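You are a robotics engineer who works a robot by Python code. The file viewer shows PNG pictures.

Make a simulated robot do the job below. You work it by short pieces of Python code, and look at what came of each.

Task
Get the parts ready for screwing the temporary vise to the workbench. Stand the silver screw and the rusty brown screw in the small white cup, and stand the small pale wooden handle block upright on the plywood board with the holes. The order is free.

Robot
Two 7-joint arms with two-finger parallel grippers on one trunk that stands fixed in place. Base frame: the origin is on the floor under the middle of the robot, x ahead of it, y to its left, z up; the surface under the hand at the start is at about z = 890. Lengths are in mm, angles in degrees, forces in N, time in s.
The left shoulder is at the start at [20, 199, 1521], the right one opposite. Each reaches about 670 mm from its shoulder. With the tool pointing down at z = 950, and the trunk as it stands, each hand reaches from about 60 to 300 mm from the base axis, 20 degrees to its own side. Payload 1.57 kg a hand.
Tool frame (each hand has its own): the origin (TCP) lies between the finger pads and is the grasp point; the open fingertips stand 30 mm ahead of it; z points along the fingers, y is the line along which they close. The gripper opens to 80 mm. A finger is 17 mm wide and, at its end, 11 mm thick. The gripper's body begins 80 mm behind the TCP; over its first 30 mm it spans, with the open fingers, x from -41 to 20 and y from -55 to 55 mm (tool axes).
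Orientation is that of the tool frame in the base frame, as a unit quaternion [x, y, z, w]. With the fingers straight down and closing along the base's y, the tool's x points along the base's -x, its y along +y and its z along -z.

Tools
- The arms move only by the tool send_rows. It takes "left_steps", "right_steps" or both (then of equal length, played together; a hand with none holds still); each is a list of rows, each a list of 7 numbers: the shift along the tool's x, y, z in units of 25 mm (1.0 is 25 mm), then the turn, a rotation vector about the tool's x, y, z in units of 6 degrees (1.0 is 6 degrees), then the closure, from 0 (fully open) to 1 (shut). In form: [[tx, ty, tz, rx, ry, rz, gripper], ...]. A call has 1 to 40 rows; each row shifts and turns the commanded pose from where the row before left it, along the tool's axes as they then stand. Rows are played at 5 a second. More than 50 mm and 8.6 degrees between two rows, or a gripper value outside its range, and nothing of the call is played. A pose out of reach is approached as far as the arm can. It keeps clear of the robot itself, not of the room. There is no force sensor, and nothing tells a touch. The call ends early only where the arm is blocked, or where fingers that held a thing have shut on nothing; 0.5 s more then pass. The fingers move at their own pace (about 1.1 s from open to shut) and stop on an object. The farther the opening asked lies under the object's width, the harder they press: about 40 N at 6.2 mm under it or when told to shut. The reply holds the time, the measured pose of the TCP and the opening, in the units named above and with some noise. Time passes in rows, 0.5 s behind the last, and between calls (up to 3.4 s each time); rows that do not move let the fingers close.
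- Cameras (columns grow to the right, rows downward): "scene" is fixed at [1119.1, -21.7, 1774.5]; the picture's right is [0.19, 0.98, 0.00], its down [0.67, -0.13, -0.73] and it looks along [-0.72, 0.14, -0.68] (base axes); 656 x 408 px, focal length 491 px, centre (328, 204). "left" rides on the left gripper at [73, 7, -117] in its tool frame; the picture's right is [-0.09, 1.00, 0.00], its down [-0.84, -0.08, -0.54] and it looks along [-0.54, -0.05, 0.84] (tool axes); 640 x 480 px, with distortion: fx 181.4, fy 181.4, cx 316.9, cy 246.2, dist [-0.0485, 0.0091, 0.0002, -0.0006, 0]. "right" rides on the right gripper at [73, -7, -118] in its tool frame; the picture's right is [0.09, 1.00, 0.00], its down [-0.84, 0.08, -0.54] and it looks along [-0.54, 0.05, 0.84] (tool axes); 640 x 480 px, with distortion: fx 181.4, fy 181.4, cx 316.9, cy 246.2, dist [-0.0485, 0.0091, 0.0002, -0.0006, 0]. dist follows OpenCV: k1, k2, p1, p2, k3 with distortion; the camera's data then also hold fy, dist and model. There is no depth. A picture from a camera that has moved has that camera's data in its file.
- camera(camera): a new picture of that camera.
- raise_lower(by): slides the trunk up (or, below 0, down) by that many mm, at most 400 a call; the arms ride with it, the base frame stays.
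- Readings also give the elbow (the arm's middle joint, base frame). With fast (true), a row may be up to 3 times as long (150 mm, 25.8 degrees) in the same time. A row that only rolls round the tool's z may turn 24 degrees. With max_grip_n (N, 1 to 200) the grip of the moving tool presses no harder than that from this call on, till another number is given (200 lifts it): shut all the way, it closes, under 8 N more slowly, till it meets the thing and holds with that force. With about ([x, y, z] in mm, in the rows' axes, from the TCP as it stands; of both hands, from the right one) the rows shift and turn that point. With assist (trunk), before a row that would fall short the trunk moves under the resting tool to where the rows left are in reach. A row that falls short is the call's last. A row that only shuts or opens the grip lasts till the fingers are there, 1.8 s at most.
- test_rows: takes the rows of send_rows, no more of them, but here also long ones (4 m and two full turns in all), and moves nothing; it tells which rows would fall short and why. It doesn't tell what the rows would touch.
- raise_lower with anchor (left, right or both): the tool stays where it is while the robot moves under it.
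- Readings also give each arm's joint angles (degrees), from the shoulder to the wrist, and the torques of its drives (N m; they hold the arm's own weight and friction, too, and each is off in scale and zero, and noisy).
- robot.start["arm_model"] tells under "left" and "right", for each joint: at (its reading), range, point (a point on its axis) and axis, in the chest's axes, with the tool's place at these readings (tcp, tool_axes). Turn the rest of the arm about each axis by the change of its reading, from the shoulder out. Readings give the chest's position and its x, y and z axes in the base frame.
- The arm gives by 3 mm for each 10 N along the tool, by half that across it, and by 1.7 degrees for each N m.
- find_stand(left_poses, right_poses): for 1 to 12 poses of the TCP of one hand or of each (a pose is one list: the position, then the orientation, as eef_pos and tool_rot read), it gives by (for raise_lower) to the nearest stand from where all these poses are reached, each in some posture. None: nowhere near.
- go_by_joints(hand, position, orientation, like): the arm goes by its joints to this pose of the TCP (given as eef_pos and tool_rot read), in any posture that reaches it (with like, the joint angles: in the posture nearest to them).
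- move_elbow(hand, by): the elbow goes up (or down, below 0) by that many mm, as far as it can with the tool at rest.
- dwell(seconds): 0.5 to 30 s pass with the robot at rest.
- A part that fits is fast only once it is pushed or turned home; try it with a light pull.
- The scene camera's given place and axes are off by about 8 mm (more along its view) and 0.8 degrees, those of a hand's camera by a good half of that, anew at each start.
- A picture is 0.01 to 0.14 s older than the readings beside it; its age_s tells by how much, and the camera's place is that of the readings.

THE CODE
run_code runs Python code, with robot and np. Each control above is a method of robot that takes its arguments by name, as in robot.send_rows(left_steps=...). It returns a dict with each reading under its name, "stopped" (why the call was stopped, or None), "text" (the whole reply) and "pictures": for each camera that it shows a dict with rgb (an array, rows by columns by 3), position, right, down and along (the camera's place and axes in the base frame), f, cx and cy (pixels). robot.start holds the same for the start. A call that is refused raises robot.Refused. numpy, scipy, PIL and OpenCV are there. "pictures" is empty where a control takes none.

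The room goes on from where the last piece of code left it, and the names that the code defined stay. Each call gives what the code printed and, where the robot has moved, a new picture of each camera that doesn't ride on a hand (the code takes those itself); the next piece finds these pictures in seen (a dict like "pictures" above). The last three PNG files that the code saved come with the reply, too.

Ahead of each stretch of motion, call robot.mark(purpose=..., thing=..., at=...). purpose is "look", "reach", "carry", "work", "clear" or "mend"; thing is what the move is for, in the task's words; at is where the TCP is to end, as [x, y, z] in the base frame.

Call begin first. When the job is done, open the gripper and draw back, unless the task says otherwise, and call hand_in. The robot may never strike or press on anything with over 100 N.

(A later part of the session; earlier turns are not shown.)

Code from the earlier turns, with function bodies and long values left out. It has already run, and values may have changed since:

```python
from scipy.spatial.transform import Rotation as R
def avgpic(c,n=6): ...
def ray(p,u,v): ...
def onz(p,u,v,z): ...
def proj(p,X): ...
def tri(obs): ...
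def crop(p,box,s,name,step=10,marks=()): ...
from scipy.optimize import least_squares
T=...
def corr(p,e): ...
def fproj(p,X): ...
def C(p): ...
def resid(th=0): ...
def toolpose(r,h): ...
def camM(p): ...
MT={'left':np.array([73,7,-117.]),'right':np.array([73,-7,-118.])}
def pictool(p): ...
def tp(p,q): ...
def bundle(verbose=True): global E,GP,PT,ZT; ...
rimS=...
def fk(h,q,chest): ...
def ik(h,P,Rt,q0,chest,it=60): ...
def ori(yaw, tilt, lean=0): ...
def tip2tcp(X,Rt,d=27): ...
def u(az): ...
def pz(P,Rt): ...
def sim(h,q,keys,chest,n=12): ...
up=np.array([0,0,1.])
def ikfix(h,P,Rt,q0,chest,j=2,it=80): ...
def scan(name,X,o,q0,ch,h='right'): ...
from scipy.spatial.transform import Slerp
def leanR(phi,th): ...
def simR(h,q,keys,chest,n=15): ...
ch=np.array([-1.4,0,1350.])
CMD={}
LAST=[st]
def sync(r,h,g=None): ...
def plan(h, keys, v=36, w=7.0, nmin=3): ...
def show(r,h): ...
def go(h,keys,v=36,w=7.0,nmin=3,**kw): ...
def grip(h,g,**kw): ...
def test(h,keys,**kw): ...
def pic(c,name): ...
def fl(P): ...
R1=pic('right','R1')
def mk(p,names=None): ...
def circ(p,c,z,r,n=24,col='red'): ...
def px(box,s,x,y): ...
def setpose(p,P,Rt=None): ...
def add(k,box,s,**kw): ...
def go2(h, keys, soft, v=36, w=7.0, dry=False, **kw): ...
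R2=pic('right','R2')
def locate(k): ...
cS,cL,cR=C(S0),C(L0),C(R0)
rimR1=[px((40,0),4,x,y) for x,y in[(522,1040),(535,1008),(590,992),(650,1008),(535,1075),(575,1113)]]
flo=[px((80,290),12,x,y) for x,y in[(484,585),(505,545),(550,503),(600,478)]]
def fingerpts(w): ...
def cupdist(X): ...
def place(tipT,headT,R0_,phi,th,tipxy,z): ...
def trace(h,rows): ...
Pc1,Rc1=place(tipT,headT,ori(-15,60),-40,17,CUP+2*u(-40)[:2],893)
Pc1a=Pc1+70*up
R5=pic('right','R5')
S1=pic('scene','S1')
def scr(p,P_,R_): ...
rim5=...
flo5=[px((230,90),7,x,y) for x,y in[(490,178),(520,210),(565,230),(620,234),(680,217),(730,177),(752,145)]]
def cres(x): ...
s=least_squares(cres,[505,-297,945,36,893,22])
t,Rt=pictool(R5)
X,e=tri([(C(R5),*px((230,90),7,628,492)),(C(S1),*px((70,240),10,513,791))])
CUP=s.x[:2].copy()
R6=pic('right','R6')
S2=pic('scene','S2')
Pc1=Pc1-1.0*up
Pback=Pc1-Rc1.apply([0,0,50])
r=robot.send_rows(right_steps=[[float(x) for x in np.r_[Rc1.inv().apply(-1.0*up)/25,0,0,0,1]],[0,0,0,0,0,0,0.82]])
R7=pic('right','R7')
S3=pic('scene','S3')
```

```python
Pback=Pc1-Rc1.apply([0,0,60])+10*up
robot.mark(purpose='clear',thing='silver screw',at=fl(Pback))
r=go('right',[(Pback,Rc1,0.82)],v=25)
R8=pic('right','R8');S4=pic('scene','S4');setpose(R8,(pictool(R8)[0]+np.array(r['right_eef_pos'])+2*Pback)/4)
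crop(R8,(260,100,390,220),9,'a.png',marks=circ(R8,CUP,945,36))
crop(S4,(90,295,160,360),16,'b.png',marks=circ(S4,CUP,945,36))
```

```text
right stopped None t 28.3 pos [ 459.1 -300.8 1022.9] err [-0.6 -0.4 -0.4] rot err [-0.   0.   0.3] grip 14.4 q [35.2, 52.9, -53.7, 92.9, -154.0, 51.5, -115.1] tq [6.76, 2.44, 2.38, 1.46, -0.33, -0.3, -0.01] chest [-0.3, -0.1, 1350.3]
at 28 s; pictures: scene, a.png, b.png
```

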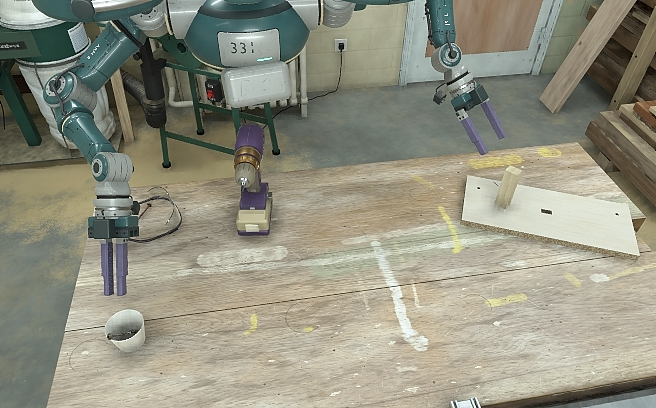

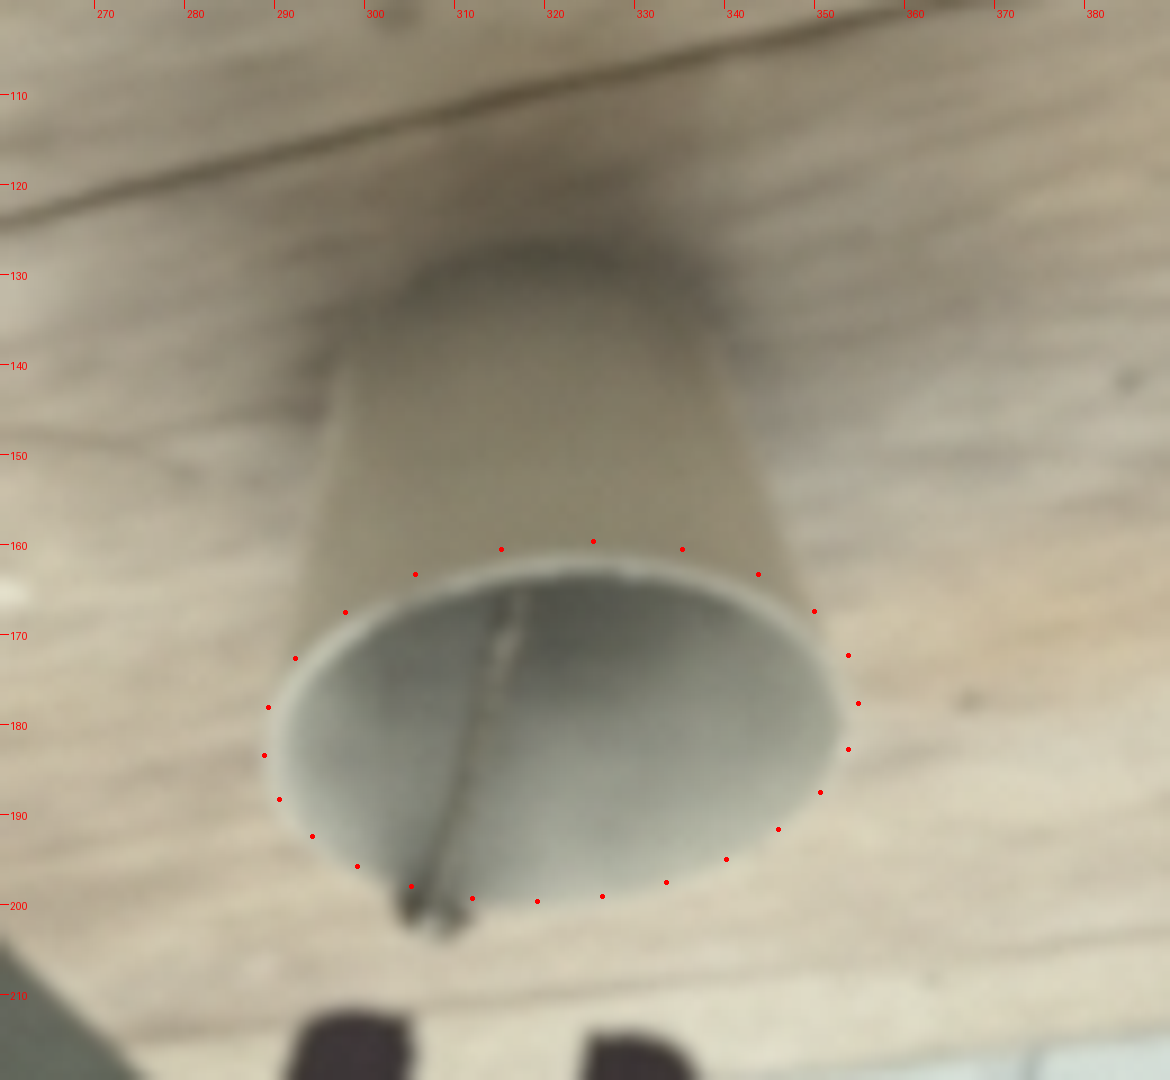

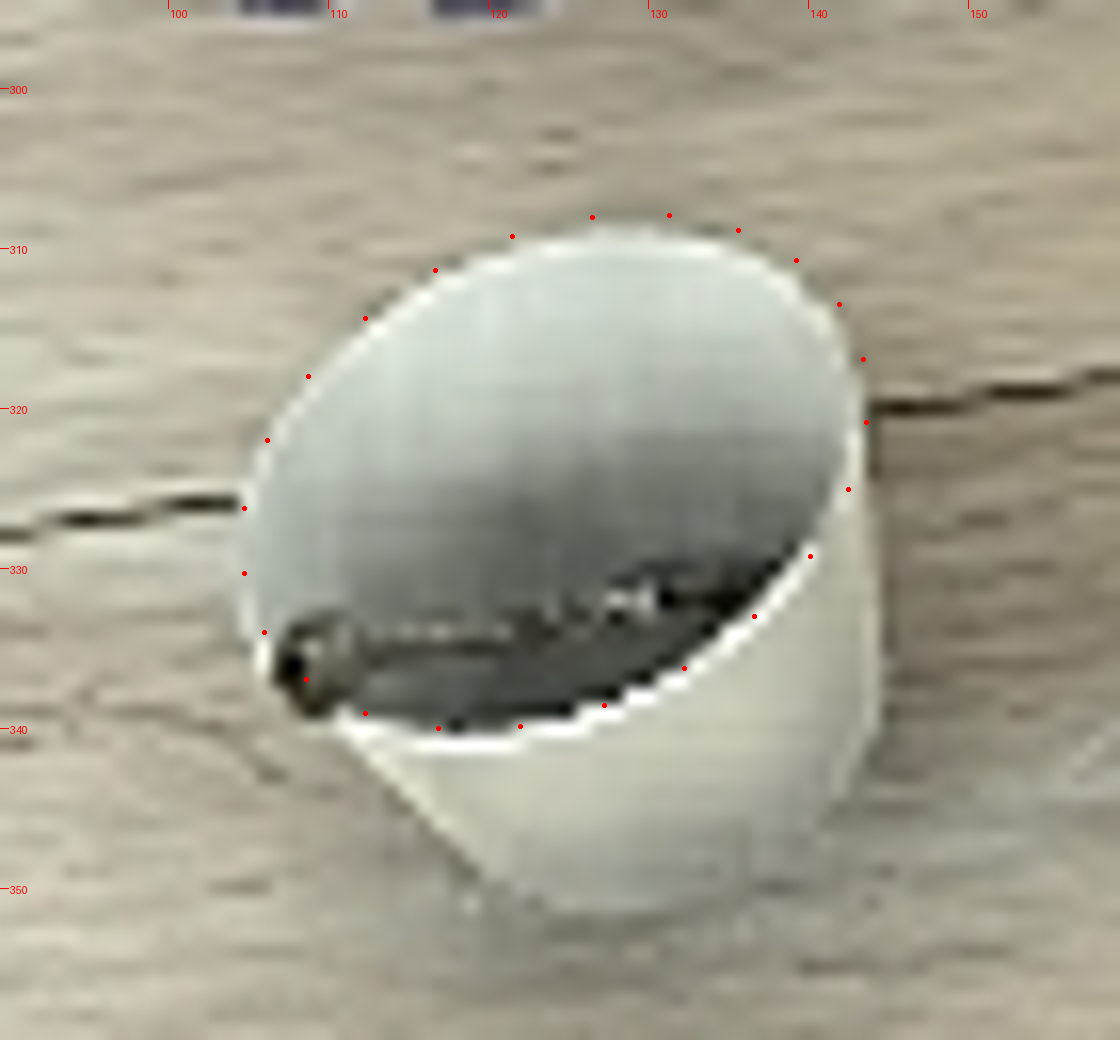

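```python
rh=onz(C(R2),*px((100,110),8,522,438),895);rt=onz(C(R2),*px((100,110),8,284,972),891.5);print(rh,rt,np.linalg.norm(rh-rt))
dr=(rt-rh)/np.linalg.norm(rt-rh);az=np.degrees(np.arctan2(dr[1],dr[0]));print(az)
Rr=ori(az,0);Pr=rh+14.5*dr;Pr[2]=920.5;Pr0=Pr+[8,-2,26]
sl=Slerp([0,1],R.concatenate([Rc1,Rr]))
keys=[(np.array([330,-304,1018]),sl(0.6),0.76),(Pr+[75,-5,68],sl(0.97),0.76),(Pr0,Rr,0.76)]
t=test('right',keys+[(Pr,Rr,0.76)])
simR('right',r['right_joint angles'],[(Pback,Rc1)]+[k[:2] for k in keys]+[(Pr,Rr)],ch)
if 'every row' in t['text']:
    robot.mark(purpose='reach',thing='rusty brown screw',at=fl(Pr))
    r=go('right',keys,v=32)
    R9=pic('right','R9');print(pictool(R9)[0],Pr0);setpose(R9,(pictool(R9)[0]+np.array(r['right_eef_pos'])+2*Pr0)/4)
    crop(R9,(160,80,480,300),6,'a.png',marks=mk(R9,list(T))+[(*fproj(C(R9),X)[0],'red') for X in(rh,rt)])
```

```text
[ 112.6 -294.5  895. ] [ 180.3 -329.2  891.5] 76.11261276241821
-27.142183472761797
every row is in reach
[ 330 -304 1018] [  32.   68.  -53.  113. -128.   70. -113.] min j5 -152 err 0.0 jump 2 elb [  89. -413. 1266.] wr [ 270. -293. 1219.]
[ 200.5 -306.1  988.5] [  19.   83.  -58.  126. -122.   64. -105.] min j5 -128 err 0.0 jump 1 elb [  49. -433. 1305.] wr [ 196. -305. 1198.]
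[ 133.5 -303.1  946.5] [   8.   85.  -66.  128. -139.   53.  -93.] min j5 -139 err 0.0 jump 1 elb [  35. -435. 1306.] wr [ 134. -303. 1157.]
[ 125.5 -301.1  920.5] [   6.   80.  -68.  123. -143.   51.  -92.] min j5 -143 err 0.0 jump 0 elb [  35. -431. 1287.] wr [ 126. -301. 1131.]
right stopped None t 31.4 pos [ 132.5 -303.   948. ] err [-1.   0.1  1.5] rot err [-0.2  0.1  0.1] grip 18.8 q [7.7, 85.0, -66.3, 128.7, -139.0, 52.6, -93.2] tq [2.73, 3.81, 0.71, 1.26, -0.01, 0.16, -0.01] chest [-0.3, -0.0, 1350.3]
[ 132.7 -303.1  947.5] [ 133.5 -303.1  946.5]
at 31 s; pictures: scene, a.png
```

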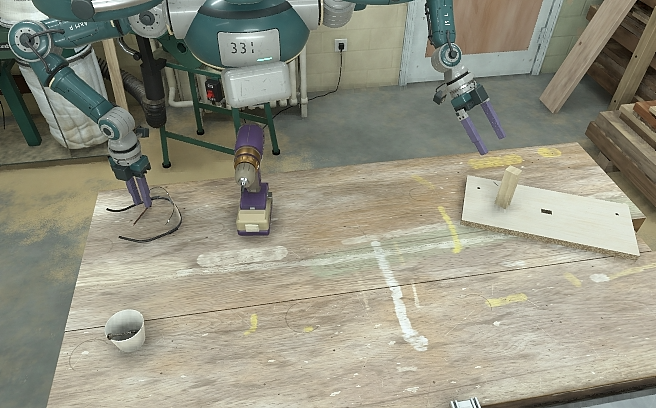

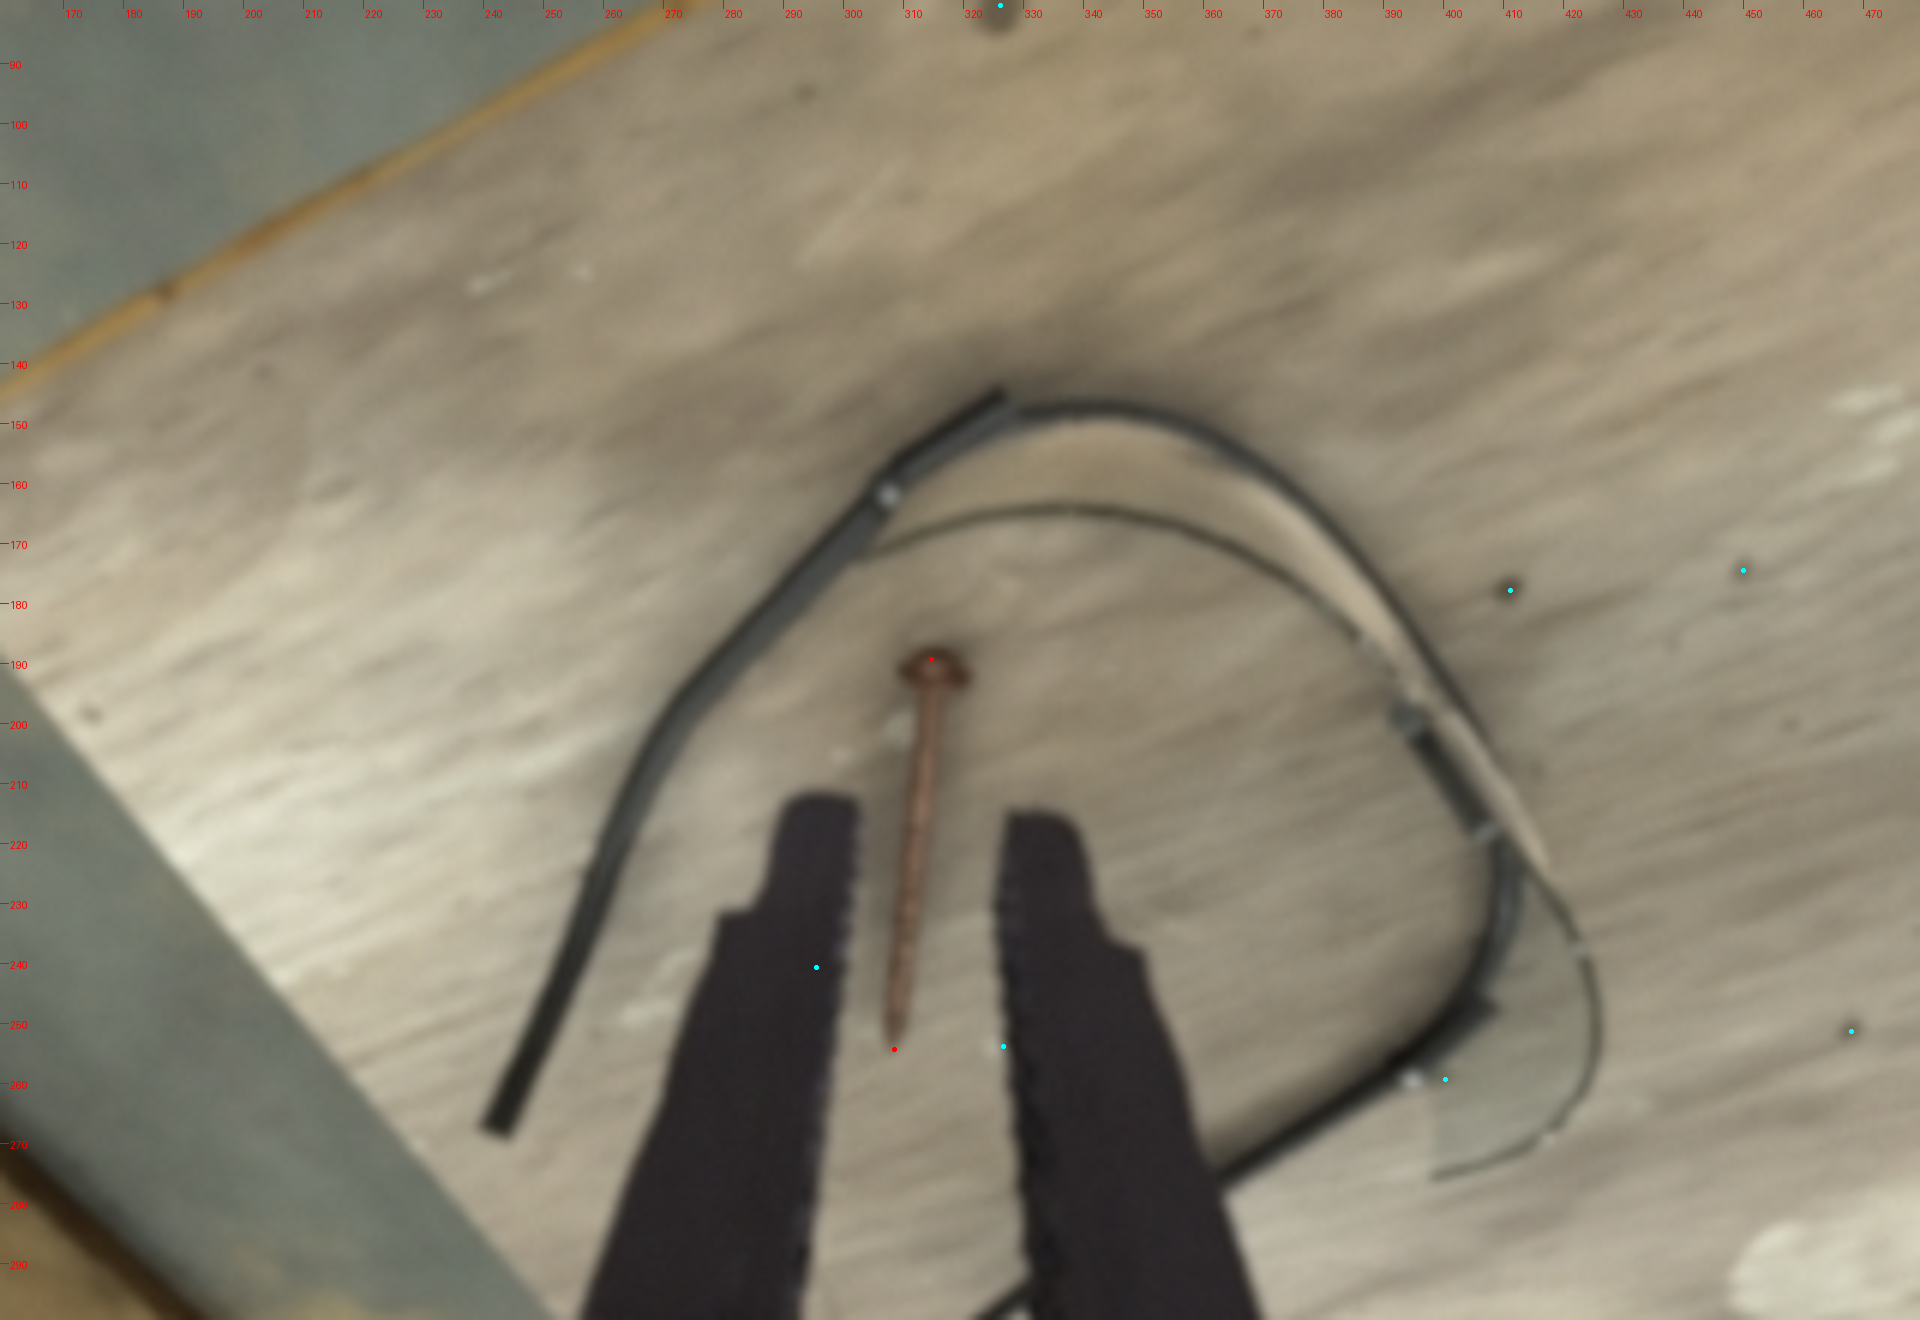

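```python
Pr=rh+15.3*dr+[0.5,0,0];Pr[2]=919.9
r=go('right',[(Pr,Rr,0.76)],v=14)
R10=pic('right','R10');print(pictool(R10)[0],Pr);setpose(R10,(pictool(R10)[0]+np.array(r['right_eef_pos'])+Pr)/3)
crop(R10,(160,100,500,300),5,'a.png',marks=mk(R10,list(T))+[(*fproj(C(R10),X)[0],'red') for X in(rh,rt)])
crop(R10,(270,185,360,285),11,'b.png')
```

```text
right stopped None t 32.6 pos [ 127.6 -300.4  920.3] err [0.8 1.1 0.4] rot err [-0.2  0.2  0.1] grip 18.8 q [5.7, 79.9, -67.9, 123.0, -143.2, 50.7, -92.6] tq [1.46, 4.32, 0.75, 1.78, -0.18, 0.08, 0.04] chest [-0.3, -0.0, 1350.3]
[ 128.5 -301.1  919.4] [ 126.8 -301.5  919.9]
at 33 s; pictures: scene, a.png, b.png
```

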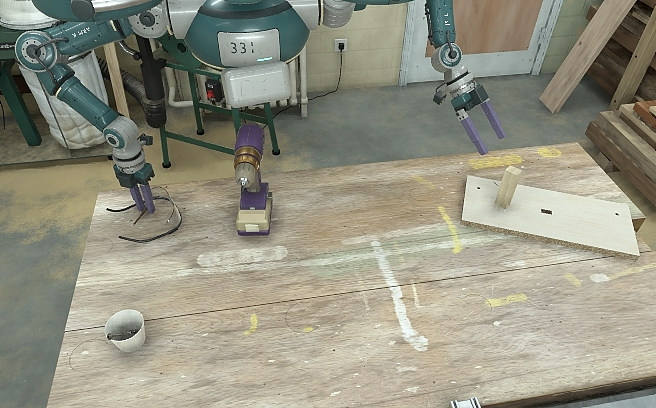

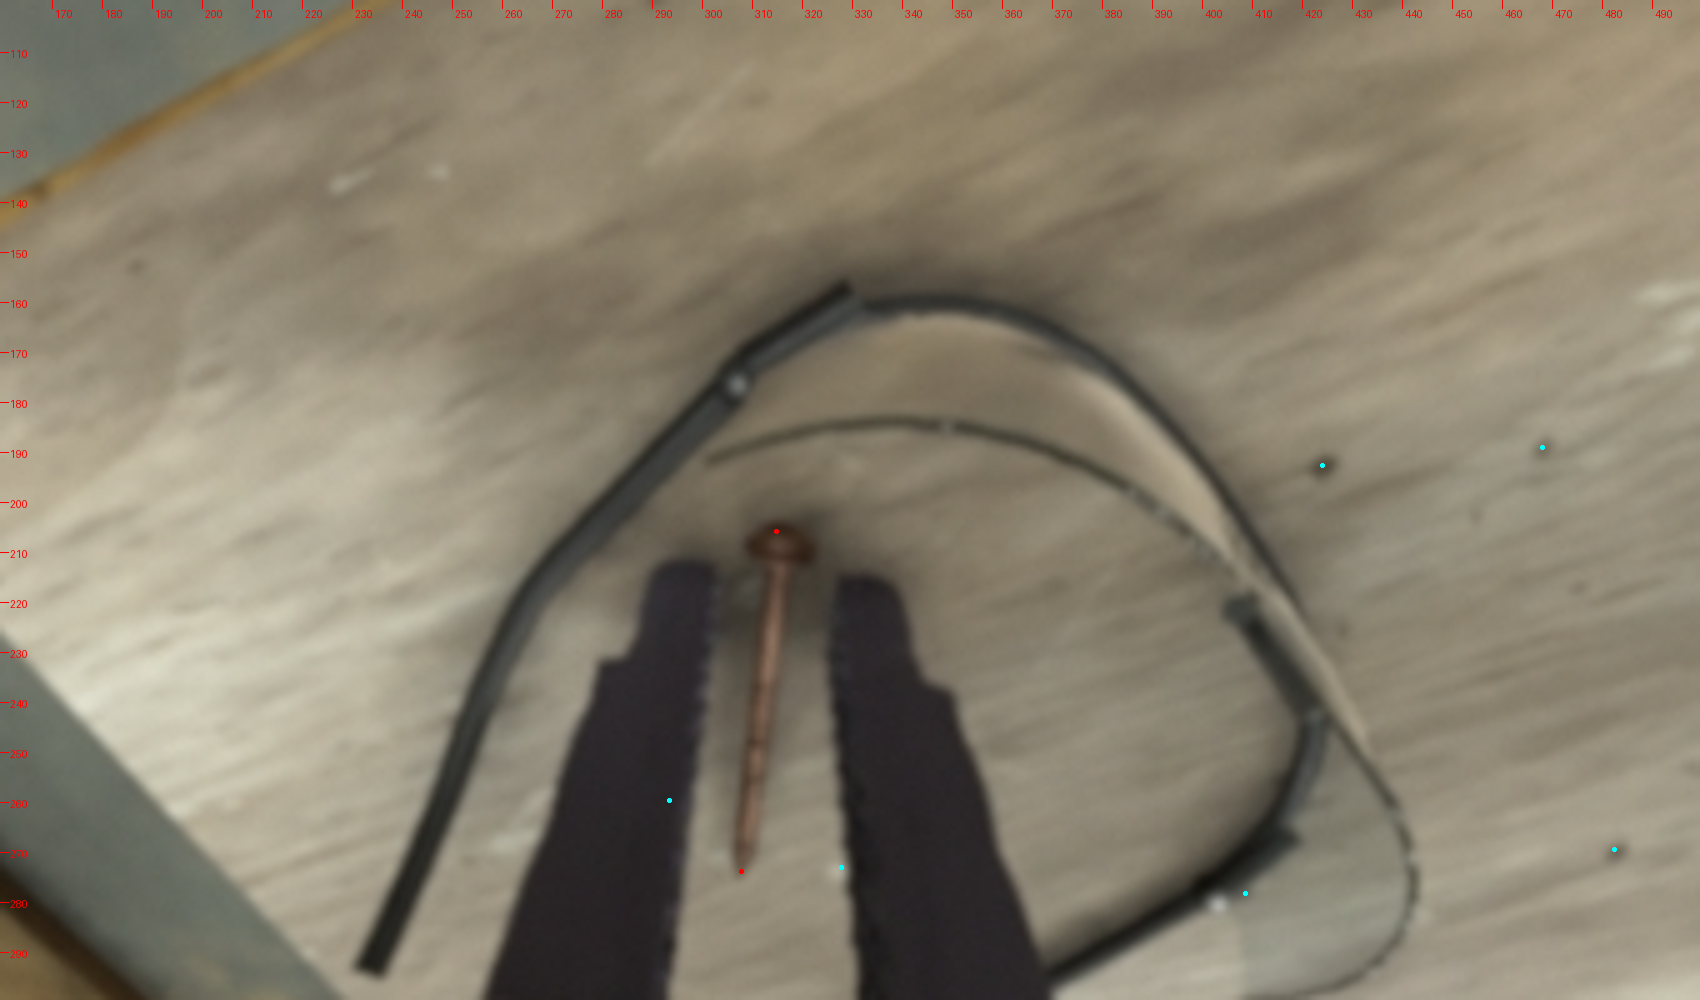

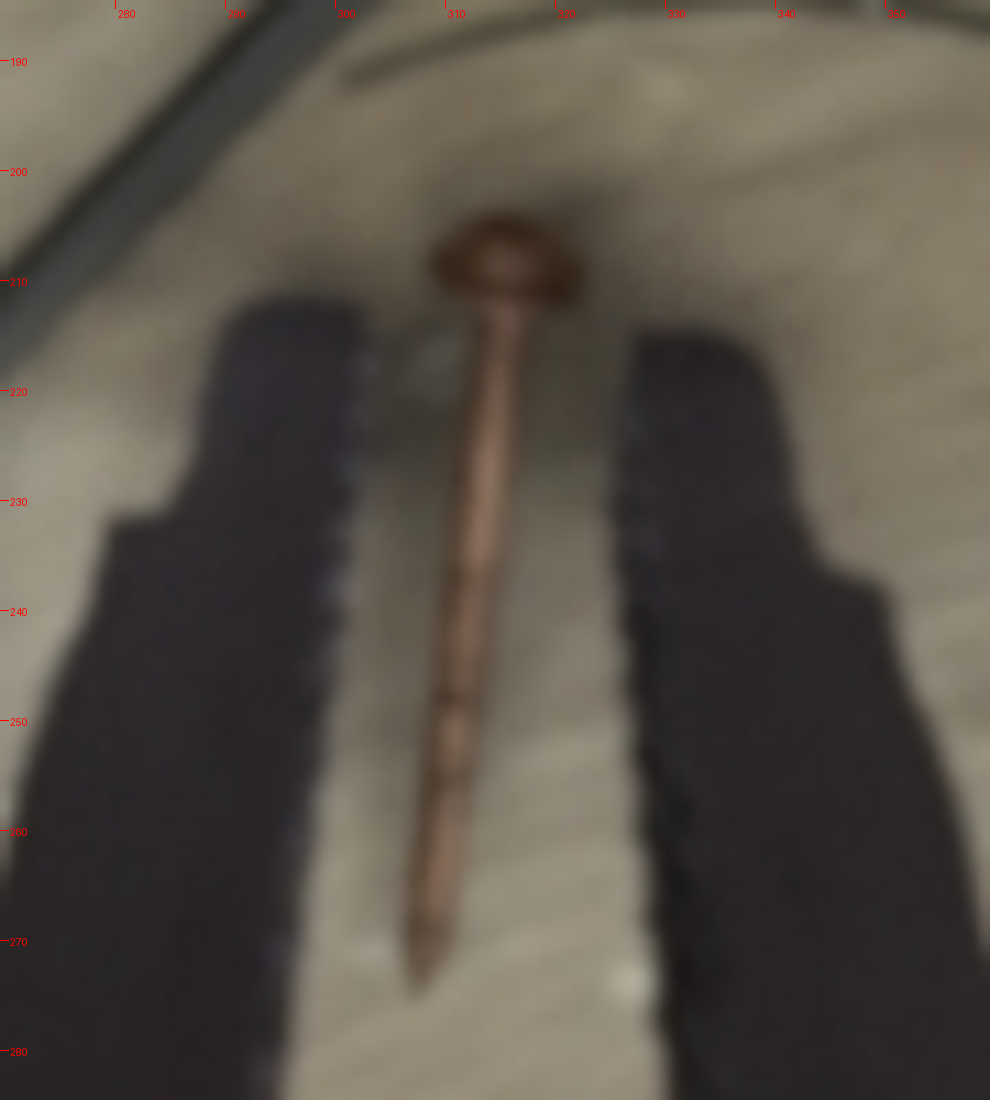

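```python
r=grip('right',1,max_grip_n=20)
R11=pic('right','R11');print(pictool(R11)[0]);crop(R11,(270,185,360,285),9,'b.png')
rim8=[px((260,100),9,x,y) for x,y in[(266,760),(300,665),(400,595),(500,560),(590,551),(700,572),(800,632),(853,720),(800,820),(680,880),(540,906),(330,852)]]
rimS4=[px((90,295),16,x,y) for x,y in[(238,540),(270,440),(350,335),(480,258),(640,228),(770,260),(850,340),(864,450),(815,560),(690,678),(580,730),(450,757),(330,720)]]
def cres(x):
    r=[]
    for p,pts,w in((cS,rimS4,1),(C(R8),rim8,1)):
        r+=[w*(np.linalg.norm(onz(p,u_,v,x[2])[:2]-x[:2])-x[3]) for u_,v in pts]
    return r
s=least_squares(cres,[505,-297,945,36]);print('cup',s.x);CUP=s.x[:2].copy()
SH,e=tri([(C(R8),*px((260,100),9,435,915)),(cS,*px((90,295),16,312,667))]);print(SH,e,np.degrees(np.arctan2(*(SH[:2]-CUP)[::-1])))
# shank line as the meeting of the two image planes
def plane(p,a,b): return np.cross(ray(p,*a)[1],ray(p,*b)[1])
d=np.cross(plane(C(R8),px((260,100),9,435,915),px((260,100),9,516,590)),plane(cS,px((90,295),16,370,645),px((90,295),16,720,598)));d/=np.linalg.norm(d);d*=-np.sign(d[2])
STIP=SH+75*d;print(STIP,np.degrees(np.arccos(-d[2])))
```

```text
right stopped None t 33.9 pos [ 127.5 -300.4  920.4] err [0.7 1.1 0.5] rot err [-0.2  0.2  0.1] grip 3.1 q [5.7, 80.0, -67.9, 123.0, -143.2, 50.7, -92.6] tq [2.26, 4.3, 0.74, 1.57, -0.11, 0.04, 0.02] chest [-0.3, -0.0, 1350.3]
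[ 128.4 -301.   919.4]
cup [ 508.2 -297.7  944.6   36.1]
[ 533.  -320.1  949.3] [0.4149393729279794, 0.4149393729280515] -42.1955666229551
[ 494.5 -289.1  892.9] 41.198998399211284
at 34 s; pictures: scene, b.png
```

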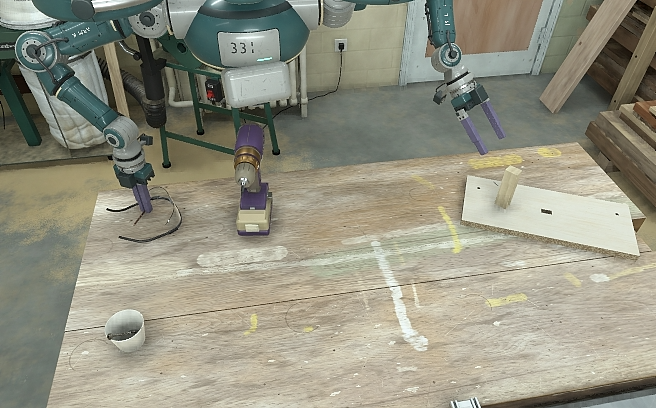

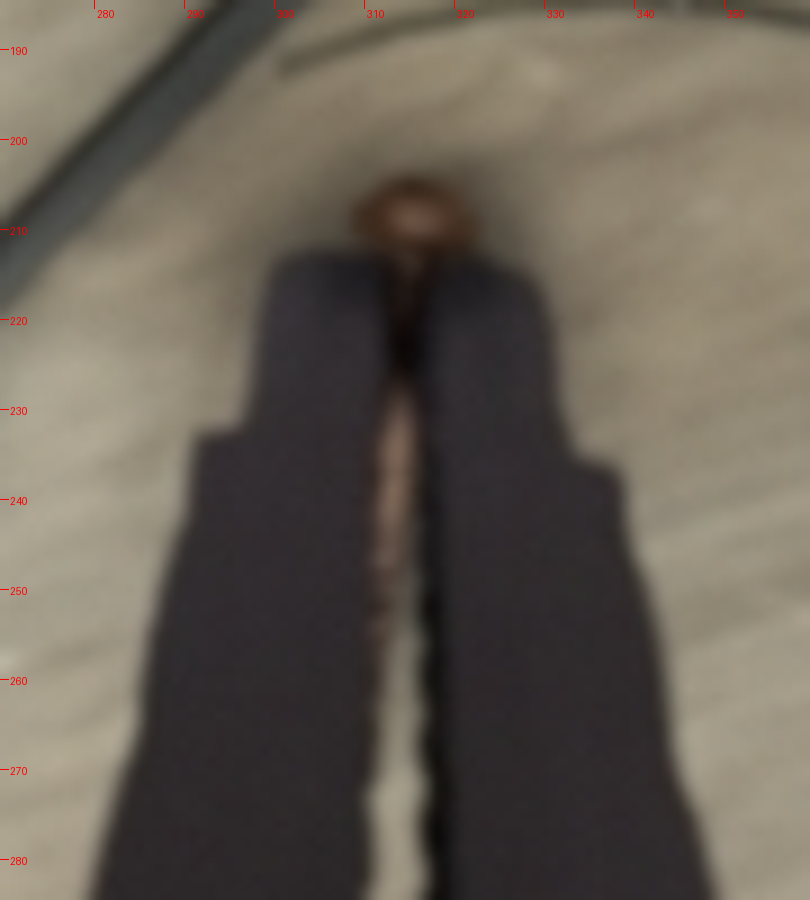

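```python
Pact=np.array([127.5,-301,920.1])
tipR=Rr.inv().apply(rt+0.7*dr-Pact);headR=Rr.inv().apply(rh+1.5*dr+0.5*up-Pact);print(tipR,headR)
def segd(X,a,b):
    t=np.clip((X-a)@(b-a)/((b-a)@(b-a)),0,1);return np.linalg.norm(X-a-t[:,None]*(b-a),axis=1)
def sild(X): return min(segd(X,SH,STIP).min()-2.2,np.linalg.norm(X-SH,axis=1).min()-5.5)
for A,phi,th,off in((0,25,15,(1,7)),(5,25,17,(0,7)),(5,35,14,(2,6)),(10,35,15,(2,6)),(-5,15,15,(0,9)),(5,20,20,(-3,9))):
    P_,R_=place(tipR,headR,ori(A-180,-90),phi,th,CUP+off,894.5)
    q,e=ik('right',P_,R_,[42,29,-86,52,-38,-42,-69],ch)
    S_=P_+R_.apply(np.linspace(tipR,headR,60))
    print(A,phi,th,off,'cup',[float(round(cupdist(P_+R_.apply(fingerpts(w))),1)) for w in(3,14)],'f-sil',round(sild(P_+R_.apply(fingerpts(14))),1),'s-sil',round(sild(S_)-2.2,1),np.round(q),round(e,1),'body low',(P_+R_.apply([[-41,0,-80],[-45,0,-150]]))[:,2])
```

```text
[-60.6  -1.   28.6] [14.7 -1.  24.7]
0 25 15 (1, 7) cup [4.6, 0.1] f-sil 10.3 s-sil 6.2 [ 39.  34. -88.  50. -68. -36. -34.] 0.0 body low [944.2 960.4]
5 25 17 (0, 7) cup [3.8, -0.3] f-sil 11.0 s-sil 5.7 [ 41.  37. -88.  49. -77. -30. -26.] 0.0 body low [948.3 967.2]
5 35 14 (2, 6) cup [5.0, 0.6] f-sil 11.4 s-sil 6.4 [ 40.  34. -92.  44. -81. -36. -20.] 0.0 body low [941.6 956. ]
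10 35 15 (2, 6) cup [4.5, 0.3] f-sil 12.1 s-sil 6.5 [ 42.  35. -96.  40. -92. -34.  -7.] 0.0 body low [944.2 960.4]
-5 15 15 (0, 9) cup [4.7, 0.0] f-sil 9.8 s-sil 6.4 [ 39.  33. -85.  52. -58. -39. -43.] 0.0 body low [945.1 961.9]
5 20 20 (-3, 9) cup [2.2, -0.7] f-sil 11.9 s-sil 4.2 [ 41.  39. -85.  54. -70. -25. -35.] 0.0 body low [953.8 976.7]
at 34 s; pictures: none, as the robot has not moved
```

```python
import itertools
F14=fingerpts(14);res=[]
for A,phi,th,ox,oy in itertools.product((-10,0),(10,25,40),(12,15),(-3,0,3),(2,4,6)):
    P_,R_=place(tipR,headR,ori(A-180,-90),phi,th,CUP+(ox,oy),895)
    S_=P_+R_.apply(np.linspace(tipR,headR,60));X=P_+R_.apply(F14)
    c=(cupdist(X),sild(X),sild(S_)-2.2);res.append((round(min(c),1),A,phi,th,ox,oy,np.round(c,1).tolist()))
for x in sorted(res,reverse=True)[:14]:print(x)
```

```text
(np.float64(4.5), 0, 10, 12, 3, 4, [5.7, 4.5, 5.2])
(np.float64(4.5), -10, 10, 12, 3, 4, [4.5, 6.1, 5.2])
(np.float64(4.3), 0, 40, 12, 3, 2, [4.4, 8.8, 4.3])
(np.float64(4.3), 0, 25, 12, 3, 2, [5.6, 5.9, 4.3])
(np.float64(4.3), -10, 25, 12, 3, 2, [4.6, 7.6, 4.3])
(np.float64(4.2), 0, 10, 12, 0, 6, [5.7, 6.9, 4.2])
(np.float64(4.2), -10, 10, 12, 0, 6, [4.9, 8.8, 4.2])
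(np.float64(4.1), 0, 10, 12, 3, 6, [4.1, 6.1, 6.5])
(np.float64(4.0), 0, 25, 12, 3, 4, [4.0, 7.4, 5.5])
(np.float64(4.0), -10, 10, 12, 3, 2, [5.9, 5.2, 4.0])
(np.float64(3.8), 0, 10, 15, 0, 6, [3.8, 6.2, 4.6])
(np.float64(3.7), 0, 25, 12, 0, 6, [3.7, 9.8, 4.3])
(np.float64(3.6), 0, 10, 15, 3, 4, [3.6, 4.3, 5.9])
(np.float64(3.6), -10, 10, 15, 3, 2, [3.6, 3.6, 4.8])
at 34 s; pictures: none, as the robot has not moved
```

```python
Pc2,Rc2=place(tipR,headR,ori(-185,-90),20,13,CUP+(1,4.5),895);Pc2a=Pc2+72*up
qn=np.array(r['right_joint angles'])
Plift=Pr+[6,-2,42]
qa,e=ik('right',Plift,Rr,qn,ch);qb,e2=ik('right',Pc2a,Rc2,[42,45,-82,75,-45,-50,-60],ch);print(qa,e,qb,e2)
ss=np.linspace(0,1,21)
def bez(x,ss=ss):
    c1,c2=x[:7],x[7:];s_=ss[:,None];return (1-s_)**3*qa+3*(1-s_)**2*s_*c1+3*(1-s_)*s_**2*c2+s_**3*qb
def cost(x):
    Q=bez(x);F=[fk('right',q,ch) for q in Q];Pq=np.array([f[0] for f in F]);tips=np.array([f[0]+f[1].apply(tipR) for f in F])
    ang=np.array([np.degrees((a[1].inv()*b[1]).as_rotvec()) for a,b in zip(F[:-1],F[1:])])
    zmin=np.interp(ss,[0,.1,.25,.8,1],[925,945,958,972,960])
    return np.r_[np.diff(Q,axis=0).ravel(),np.diff(Pq,axis=0).ravel()*0.5,ang.ravel(),np.minimum(tips[:,2]-zmin,0)*1.5]
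x0=np.r_[qa*2/3+qb/3,qa/3+qb*2/3];so=least_squares(cost,x0,max_nfev=30)
for q in bez(so.x)[::2]:
    p,Rt,pts,_=fk('right',q,ch);print(np.round(q),'tcp',np.round(p),'tip',np.round(p+Rt.apply(tipR)),'cam',np.round(p+Rt.apply(MT['right'])),'wr',np.round(pts[5]))
```

```text
[   8.4   88.   -65.4  131.9 -137.    53.1  -93.1] 0.00028909697098671727 [ 42.5  47.6 -83.7  79.1 -42.8 -44.2 -62.3] 0.0001562940182891857
[   8.   88.  -65.  132. -137.   53.  -93.] tcp [ 133. -304.  962.] tip [ 186. -332.  933.] cam [  65. -276. 1080.] wr [ 133. -304. 1172.]
[  14.   90.  -65.  128. -128.   43.  -90.] tcp [ 172. -303.  972.] tip [ 221. -339.  944.] cam [ 100. -275. 1088.] wr [ 152. -326. 1180.]
[  18.   91.  -66.  123. -119.   33.  -87.] tcp [ 211. -299.  984.] tip [ 254. -340.  954.] cam [ 135. -272. 1097.] wr [ 167. -344. 1184.]
[  22.   90.  -68.  118. -110.   23.  -84.] tcp [ 249. -294.  996.] tip [ 287. -339.  962.] cam [ 170. -269. 1107.] wr [ 179. -358. 1183.]
[  25.   88.  -70.  113. -102.   14.  -81.] tcp [ 288. -290. 1007.] tip [ 319. -335.  968.] cam [ 205. -267. 1116.] wr [ 190. -367. 1175.]
[ 28.  84. -73. 108. -93.   5. -78.] tcp [ 327. -288. 1016.] tip [ 351. -331.  972.] cam [ 240. -267. 1123.] wr [ 200. -371. 1163.]
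[ 31.  79. -76. 103. -85.  -5. -75.] tcp [ 364. -287. 1024.] tip [ 384. -327.  973.] cam [ 275. -268. 1128.] wr [ 213. -367. 1146.]
[ 34.  73. -78.  97. -75. -14. -72.] tcp [ 402. -288. 1029.] tip [ 417. -321.  973.] cam [ 309. -270. 1131.] wr [ 228. -356. 1127.]
[ 36.  66. -81.  91. -65. -24. -69.] tcp [ 437. -290. 1032.] tip [ 450. -315.  971.] cam [ 343. -271. 1132.] wr [ 247. -335. 1109.]
[ 39.  57. -83.  85. -55. -34. -65.] tcp [ 470. -290. 1033.] tip [ 482. -306.  969.] cam [ 375. -269. 1132.] wr [ 270. -306. 1094.]
[ 42.  48. -84.  79. -43. -44. -62.] tcp [ 497. -287. 1033.] tip [ 509. -293.  967.] cam [ 404. -263. 1132.] wr [ 295. -266. 1086.]
at 34 s; pictures: none, as the robot has not moved
```

```python
keys=[(Plift,Rr,1)]+[(*fk('right',q,ch)[:2],1) for q in bez(so.x)[2:-1:2]]+[(Pc2a,Rc2,1)]
rows=plan('right',keys,v=24,w=7.2);print(len(rows),np.linalg.norm(np.array(rows)[:,3:6],axis=1).max()*6)
t=test('right',keys,v=24,w=7.2);t=test('right',keys+[(Pc2,Rc2,1)],v=24,w=7.2)
q=qn
for P_,R_ in trace('right',rows):
    q,e=ik('right',P_,R_,q,ch);print(np.round(q),round(e,1),np.round(P_+R_.apply(tipR)))
```

```text
26 7.108227062666318
every row is in reach
every row is in reach
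[   6.   82.  -67.  126. -142.   51.  -92.] 0.0 [ 180. -331.  902.]
[   7.   86.  -66.  130. -139.   52.  -92.] 0.0 [ 183. -332.  922.]
[   8.   89.  -65.  132. -136.   51.  -92.] 0.0 [ 189. -333.  936.]
[  10.   90.  -64.  130. -131.   46.  -91.] 0.0 [ 206. -337.  941.]
[  11.   91.  -62.  127. -126.   41.  -90.] 0.0 [ 225. -339.  945.]
[  12.   91.  -62.  125. -122.   37.  -88.] 0.0 [ 241. -340.  950.]
[  13.   91.  -61.  123. -118.   32.  -86.] 0.0 [ 256. -340.  954.]
[  13.   91.  -60.  121. -114.   28.  -85.] 0.0 [ 271. -340.  958.]
[  14.   91.  -60.  118. -110.   24.  -84.] 0.0 [ 286. -339.  962.]
[  14.   90.  -60.  116. -106.   19.  -83.] 0.0 [ 300. -337.  965.]
[  14.   88.  -59.  114. -103.   15.  -81.] 0.0 [ 315. -336.  968.]
[ 15.  87. -59. 112. -98.  12. -81.] 0.0 [ 330. -334.  970.]
[ 15.  85. -59. 109. -95.   8. -79.] 0.0 [ 344. -332.  971.]
[ 15.  83. -58. 107. -91.   5. -78.] 0.0 [ 359. -330.  972.]
[ 15.  80. -58. 105. -90.   1. -75.] 0.0 [ 373. -328.  973.]
[ 19.  78. -62. 102. -80.  -3. -80.] 0.0 [ 388. -326.  973.]
[ 20.  75. -61. 100. -76.  -6. -79.] 0.0 [ 403. -324.  973.]
[ 20.  72. -61.  97. -73. -10. -78.] 0.0 [ 417. -321.  973.]
[ 21.  68. -61.  95. -68. -13. -78.] 0.0 [ 432. -319.  972.]
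[ 22.  65. -61.  92. -65. -16. -77.] 0.0 [ 446. -316.  971.]
[ 23.  61. -60.  90. -60. -20. -78.] 0.0 [ 460. -312.  970.]
[ 24.  57. -60.  87. -57. -23. -77.] 0.0 [ 473. -309.  969.]
[ 24.  53. -59.  85. -53. -27. -77.] 0.0 [ 486. -304.  969.]
[ 25.  49. -58.  82. -50. -31. -77.] 0.0 [ 497. -300.  968.]
[ 26.  45. -57.  80. -47. -34. -77.] 0.0 [ 505. -295.  967.]
[ 27.  44. -57.  79. -46. -35. -76.] 0.0 [ 509. -293.  967.]
at 34 s; pictures: scene
```

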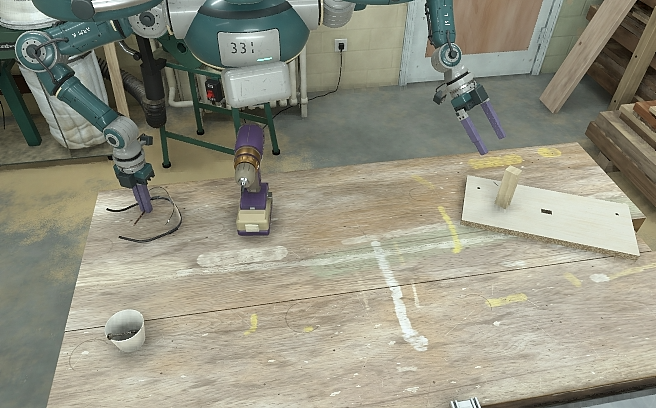

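```python
robot.mark(purpose='carry',thing='rusty brown screw',at=fl(Pc2))
r=go('right',keys,v=24,w=7.2)
R12=pic('right','R12');print(pictool(R12)[0],Pc2a);setpose(R12,(pictool(R12)[0]+np.array(r['right_eef_pos'])+Pc2a)/3)
S5=pic('scene','S5')
def scr(p,P_,R_): return [(*fproj(C(p),P_+R_.apply(q))[0],'lime') for q in(tipR,headR)]
crop(R12,(230,180,410,340),7,'a.png',marks=circ(R12,CUP,945,36)+scr(R12,*pictool(R12)))
crop(S5,(70,240,180,360),10,'b.png',marks=circ(S5,CUP,945,36)+scr(S5,*pictool(R12)))
```

```text
right stopped None t 39.6 pos [ 497.6 -285.5 1034.4] err [0.1 1.5 1.7] rot err [-0.1 -0.1 -0.2] grip 3.3 q [22.8, 41.9, -50.5, 79.6, -46.8, -33.1, -80.9] tq [6.3, 2.89, 1.79, 1.66, -0.53, -0.12, 0.04] chest [-0.3, -0.0, 1350.0]
[ 498.6 -287.2 1032.9] [ 497.5 -287.  1032.7]
at 40 s; pictures: scene, a.png, b.png
```

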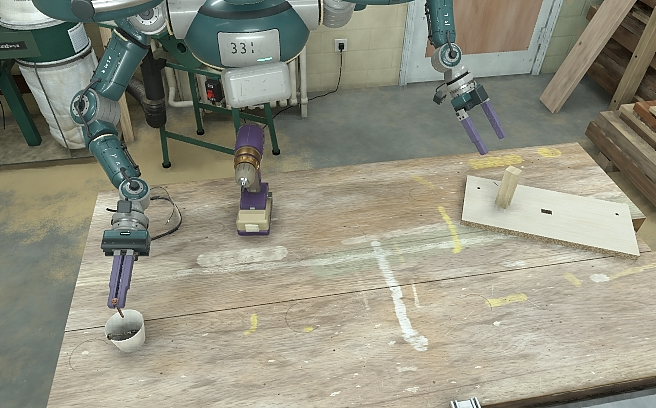

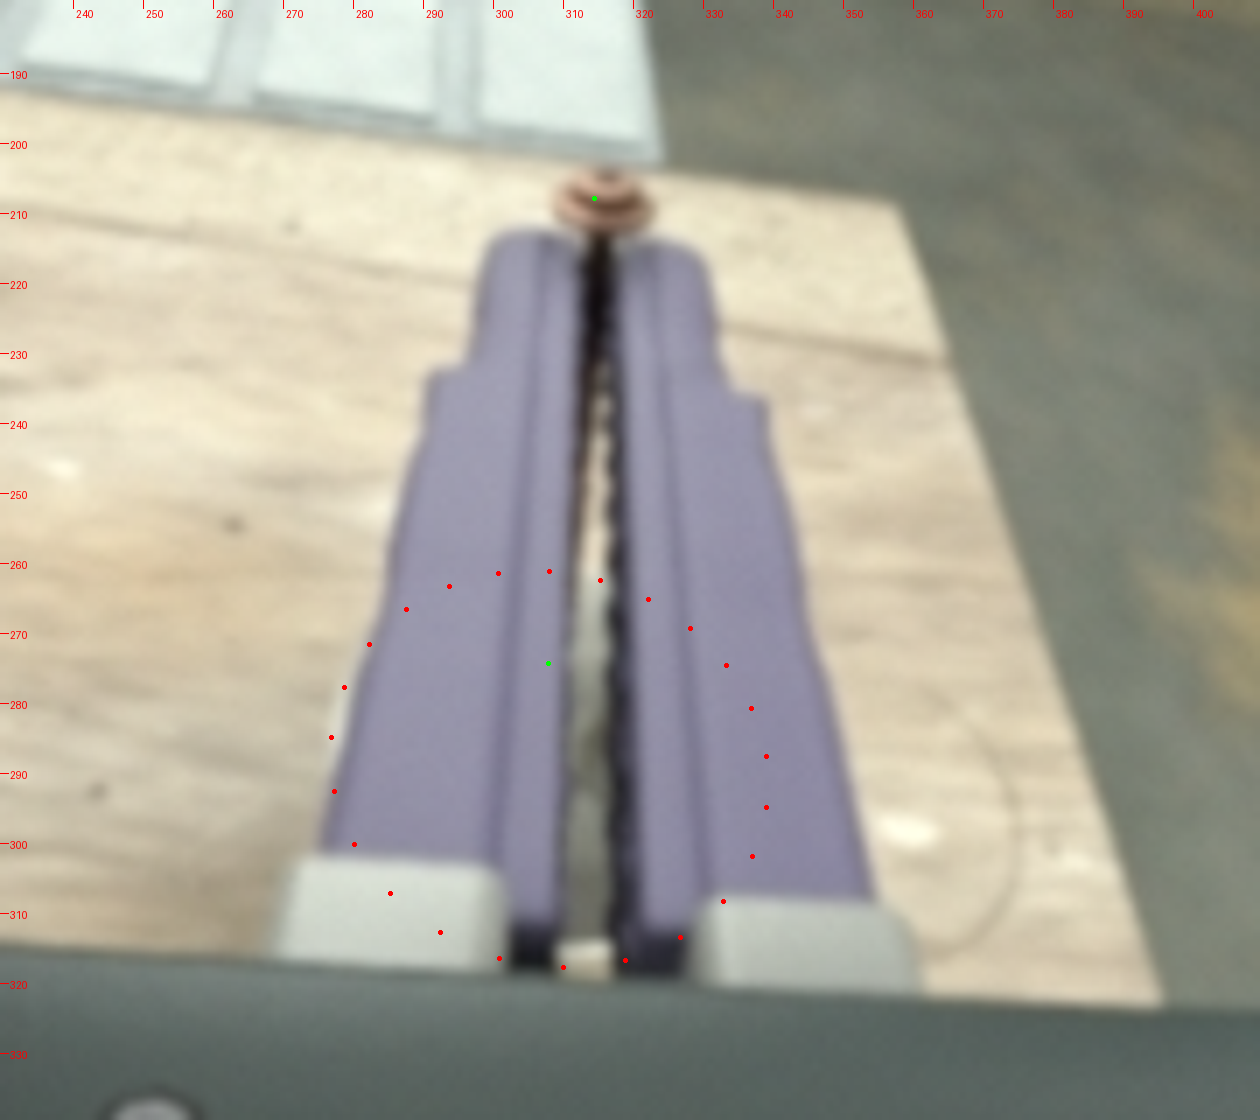

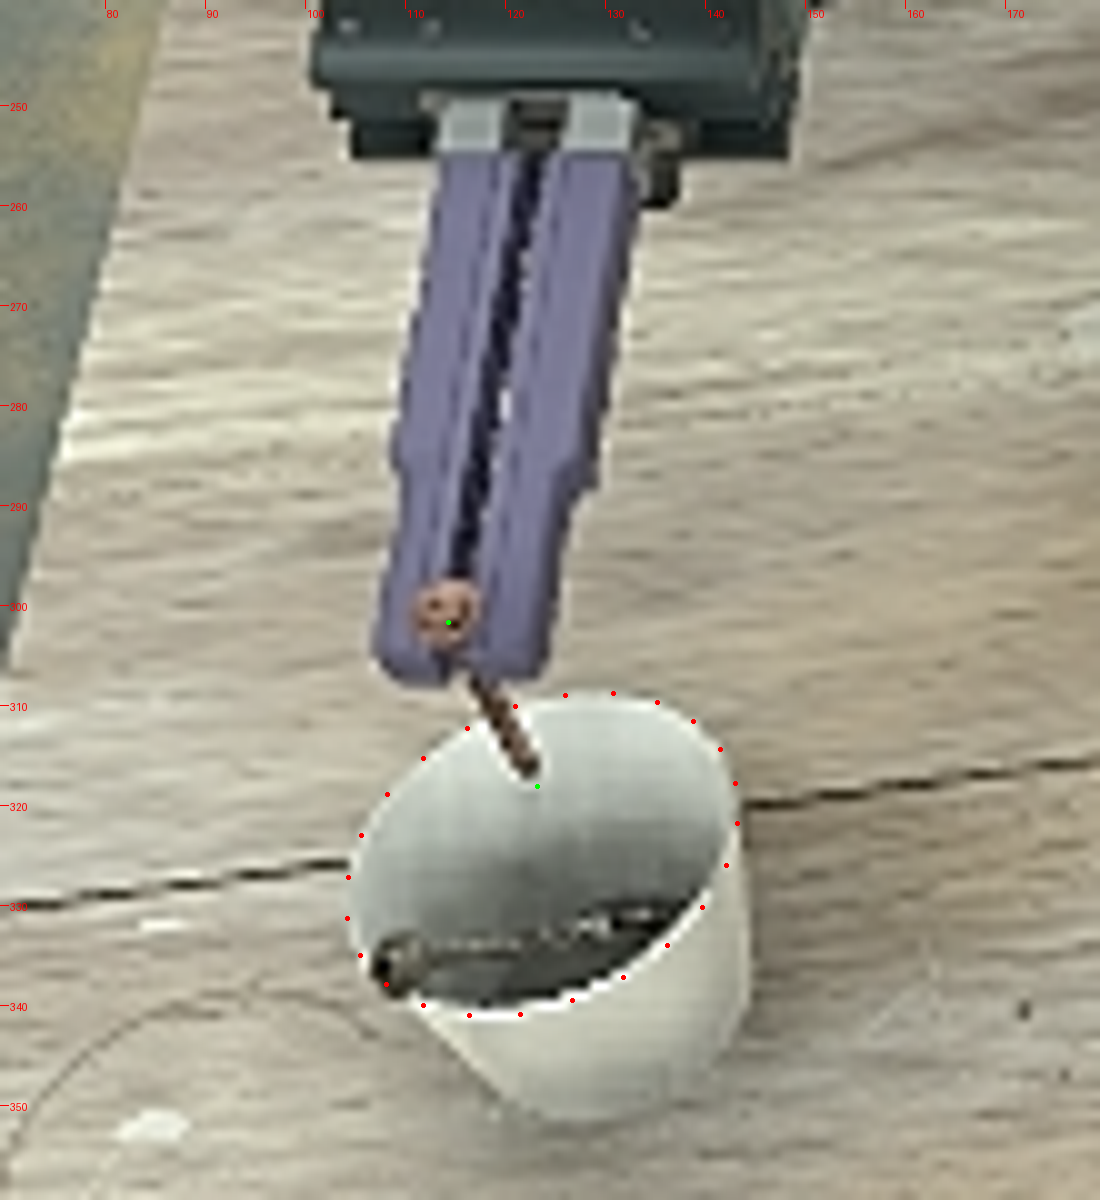

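```python
Pc2=Pc2+[0.5,0.8,-0.3]
keys=[(Pc2+34*up+6*u(35),Rc2,1),(Pc2,Rc2,1)]
t=test('right',keys)
for P_,R_ in trace('right',plan('right',keys,v=14)):
    print(np.round(P_+R_.apply(tipR)),round(cupdist(P_+R_.apply(fingerpts(3))),1),round(sild(P_+R_.apply(np.linspace(tipR,headR,60)))-2.2,1))
if 'every row' in t['text']:
    r=go('right',keys,v=14)
    R13=pic('right','R13');print(pictool(R13)[0],Pc2);setpose(R13,(pictool(R13)[0]+np.array(r['right_eef_pos'])+Pc2)/3)
    S6=pic('scene','S6')
    crop(R13,(230,170,410,330),7,'a.png',marks=circ(R13,CUP,945,36)+scr(R13,*pictool(R13)))
    crop(S6,(70,260,180,360),10,'b.png',marks=circ(S6,CUP,945,36)+scr(S6,*pictool(R13)))
    print([cupdist(pictool(R13)[0]+Rc2.apply(fingerpts(w))) for w in(3,13,15)],tp(R13,tipR))
```

```text
every row is in reach
[ 510. -292.  963.] 68.1 30.7
[ 512. -291.  954.] 59.1 26.4
[ 514. -289.  943.] 47.3 19.9
[ 515. -289.  931.] 35.6 14.1
[ 514. -289.  919.] 24.1 9.2
[ 513. -290.  908.] 13.1 6.2
[ 511. -292.  899.] 7.6 5.7
[ 510. -292.  895.] 7.6 5.3
right stopped None t 41.6 pos [ 497.4 -286.6  961. ] err [-0.6 -0.4  0.6] rot err [-0.1  0.  -0.2] grip 3.3 q [25.4, 28.2, -53.4, 49.0, -83.7, -28.9, -44.7] tq [7.68, 1.55, 1.04, 1.66, -0.24, -0.66, -0.01] chest [-0.3, -0.0, 1350.0]
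[ 499.8 -285.7  961.6] [ 498.  -286.2  960.4]
[np.float64(7.41452510698173), np.float64(3.2622526594918497), np.float64(2.4031725450268926)] [ 510.1 -292.5  895.3]
at 42 s; pictures: scene, a.png, b.png
```

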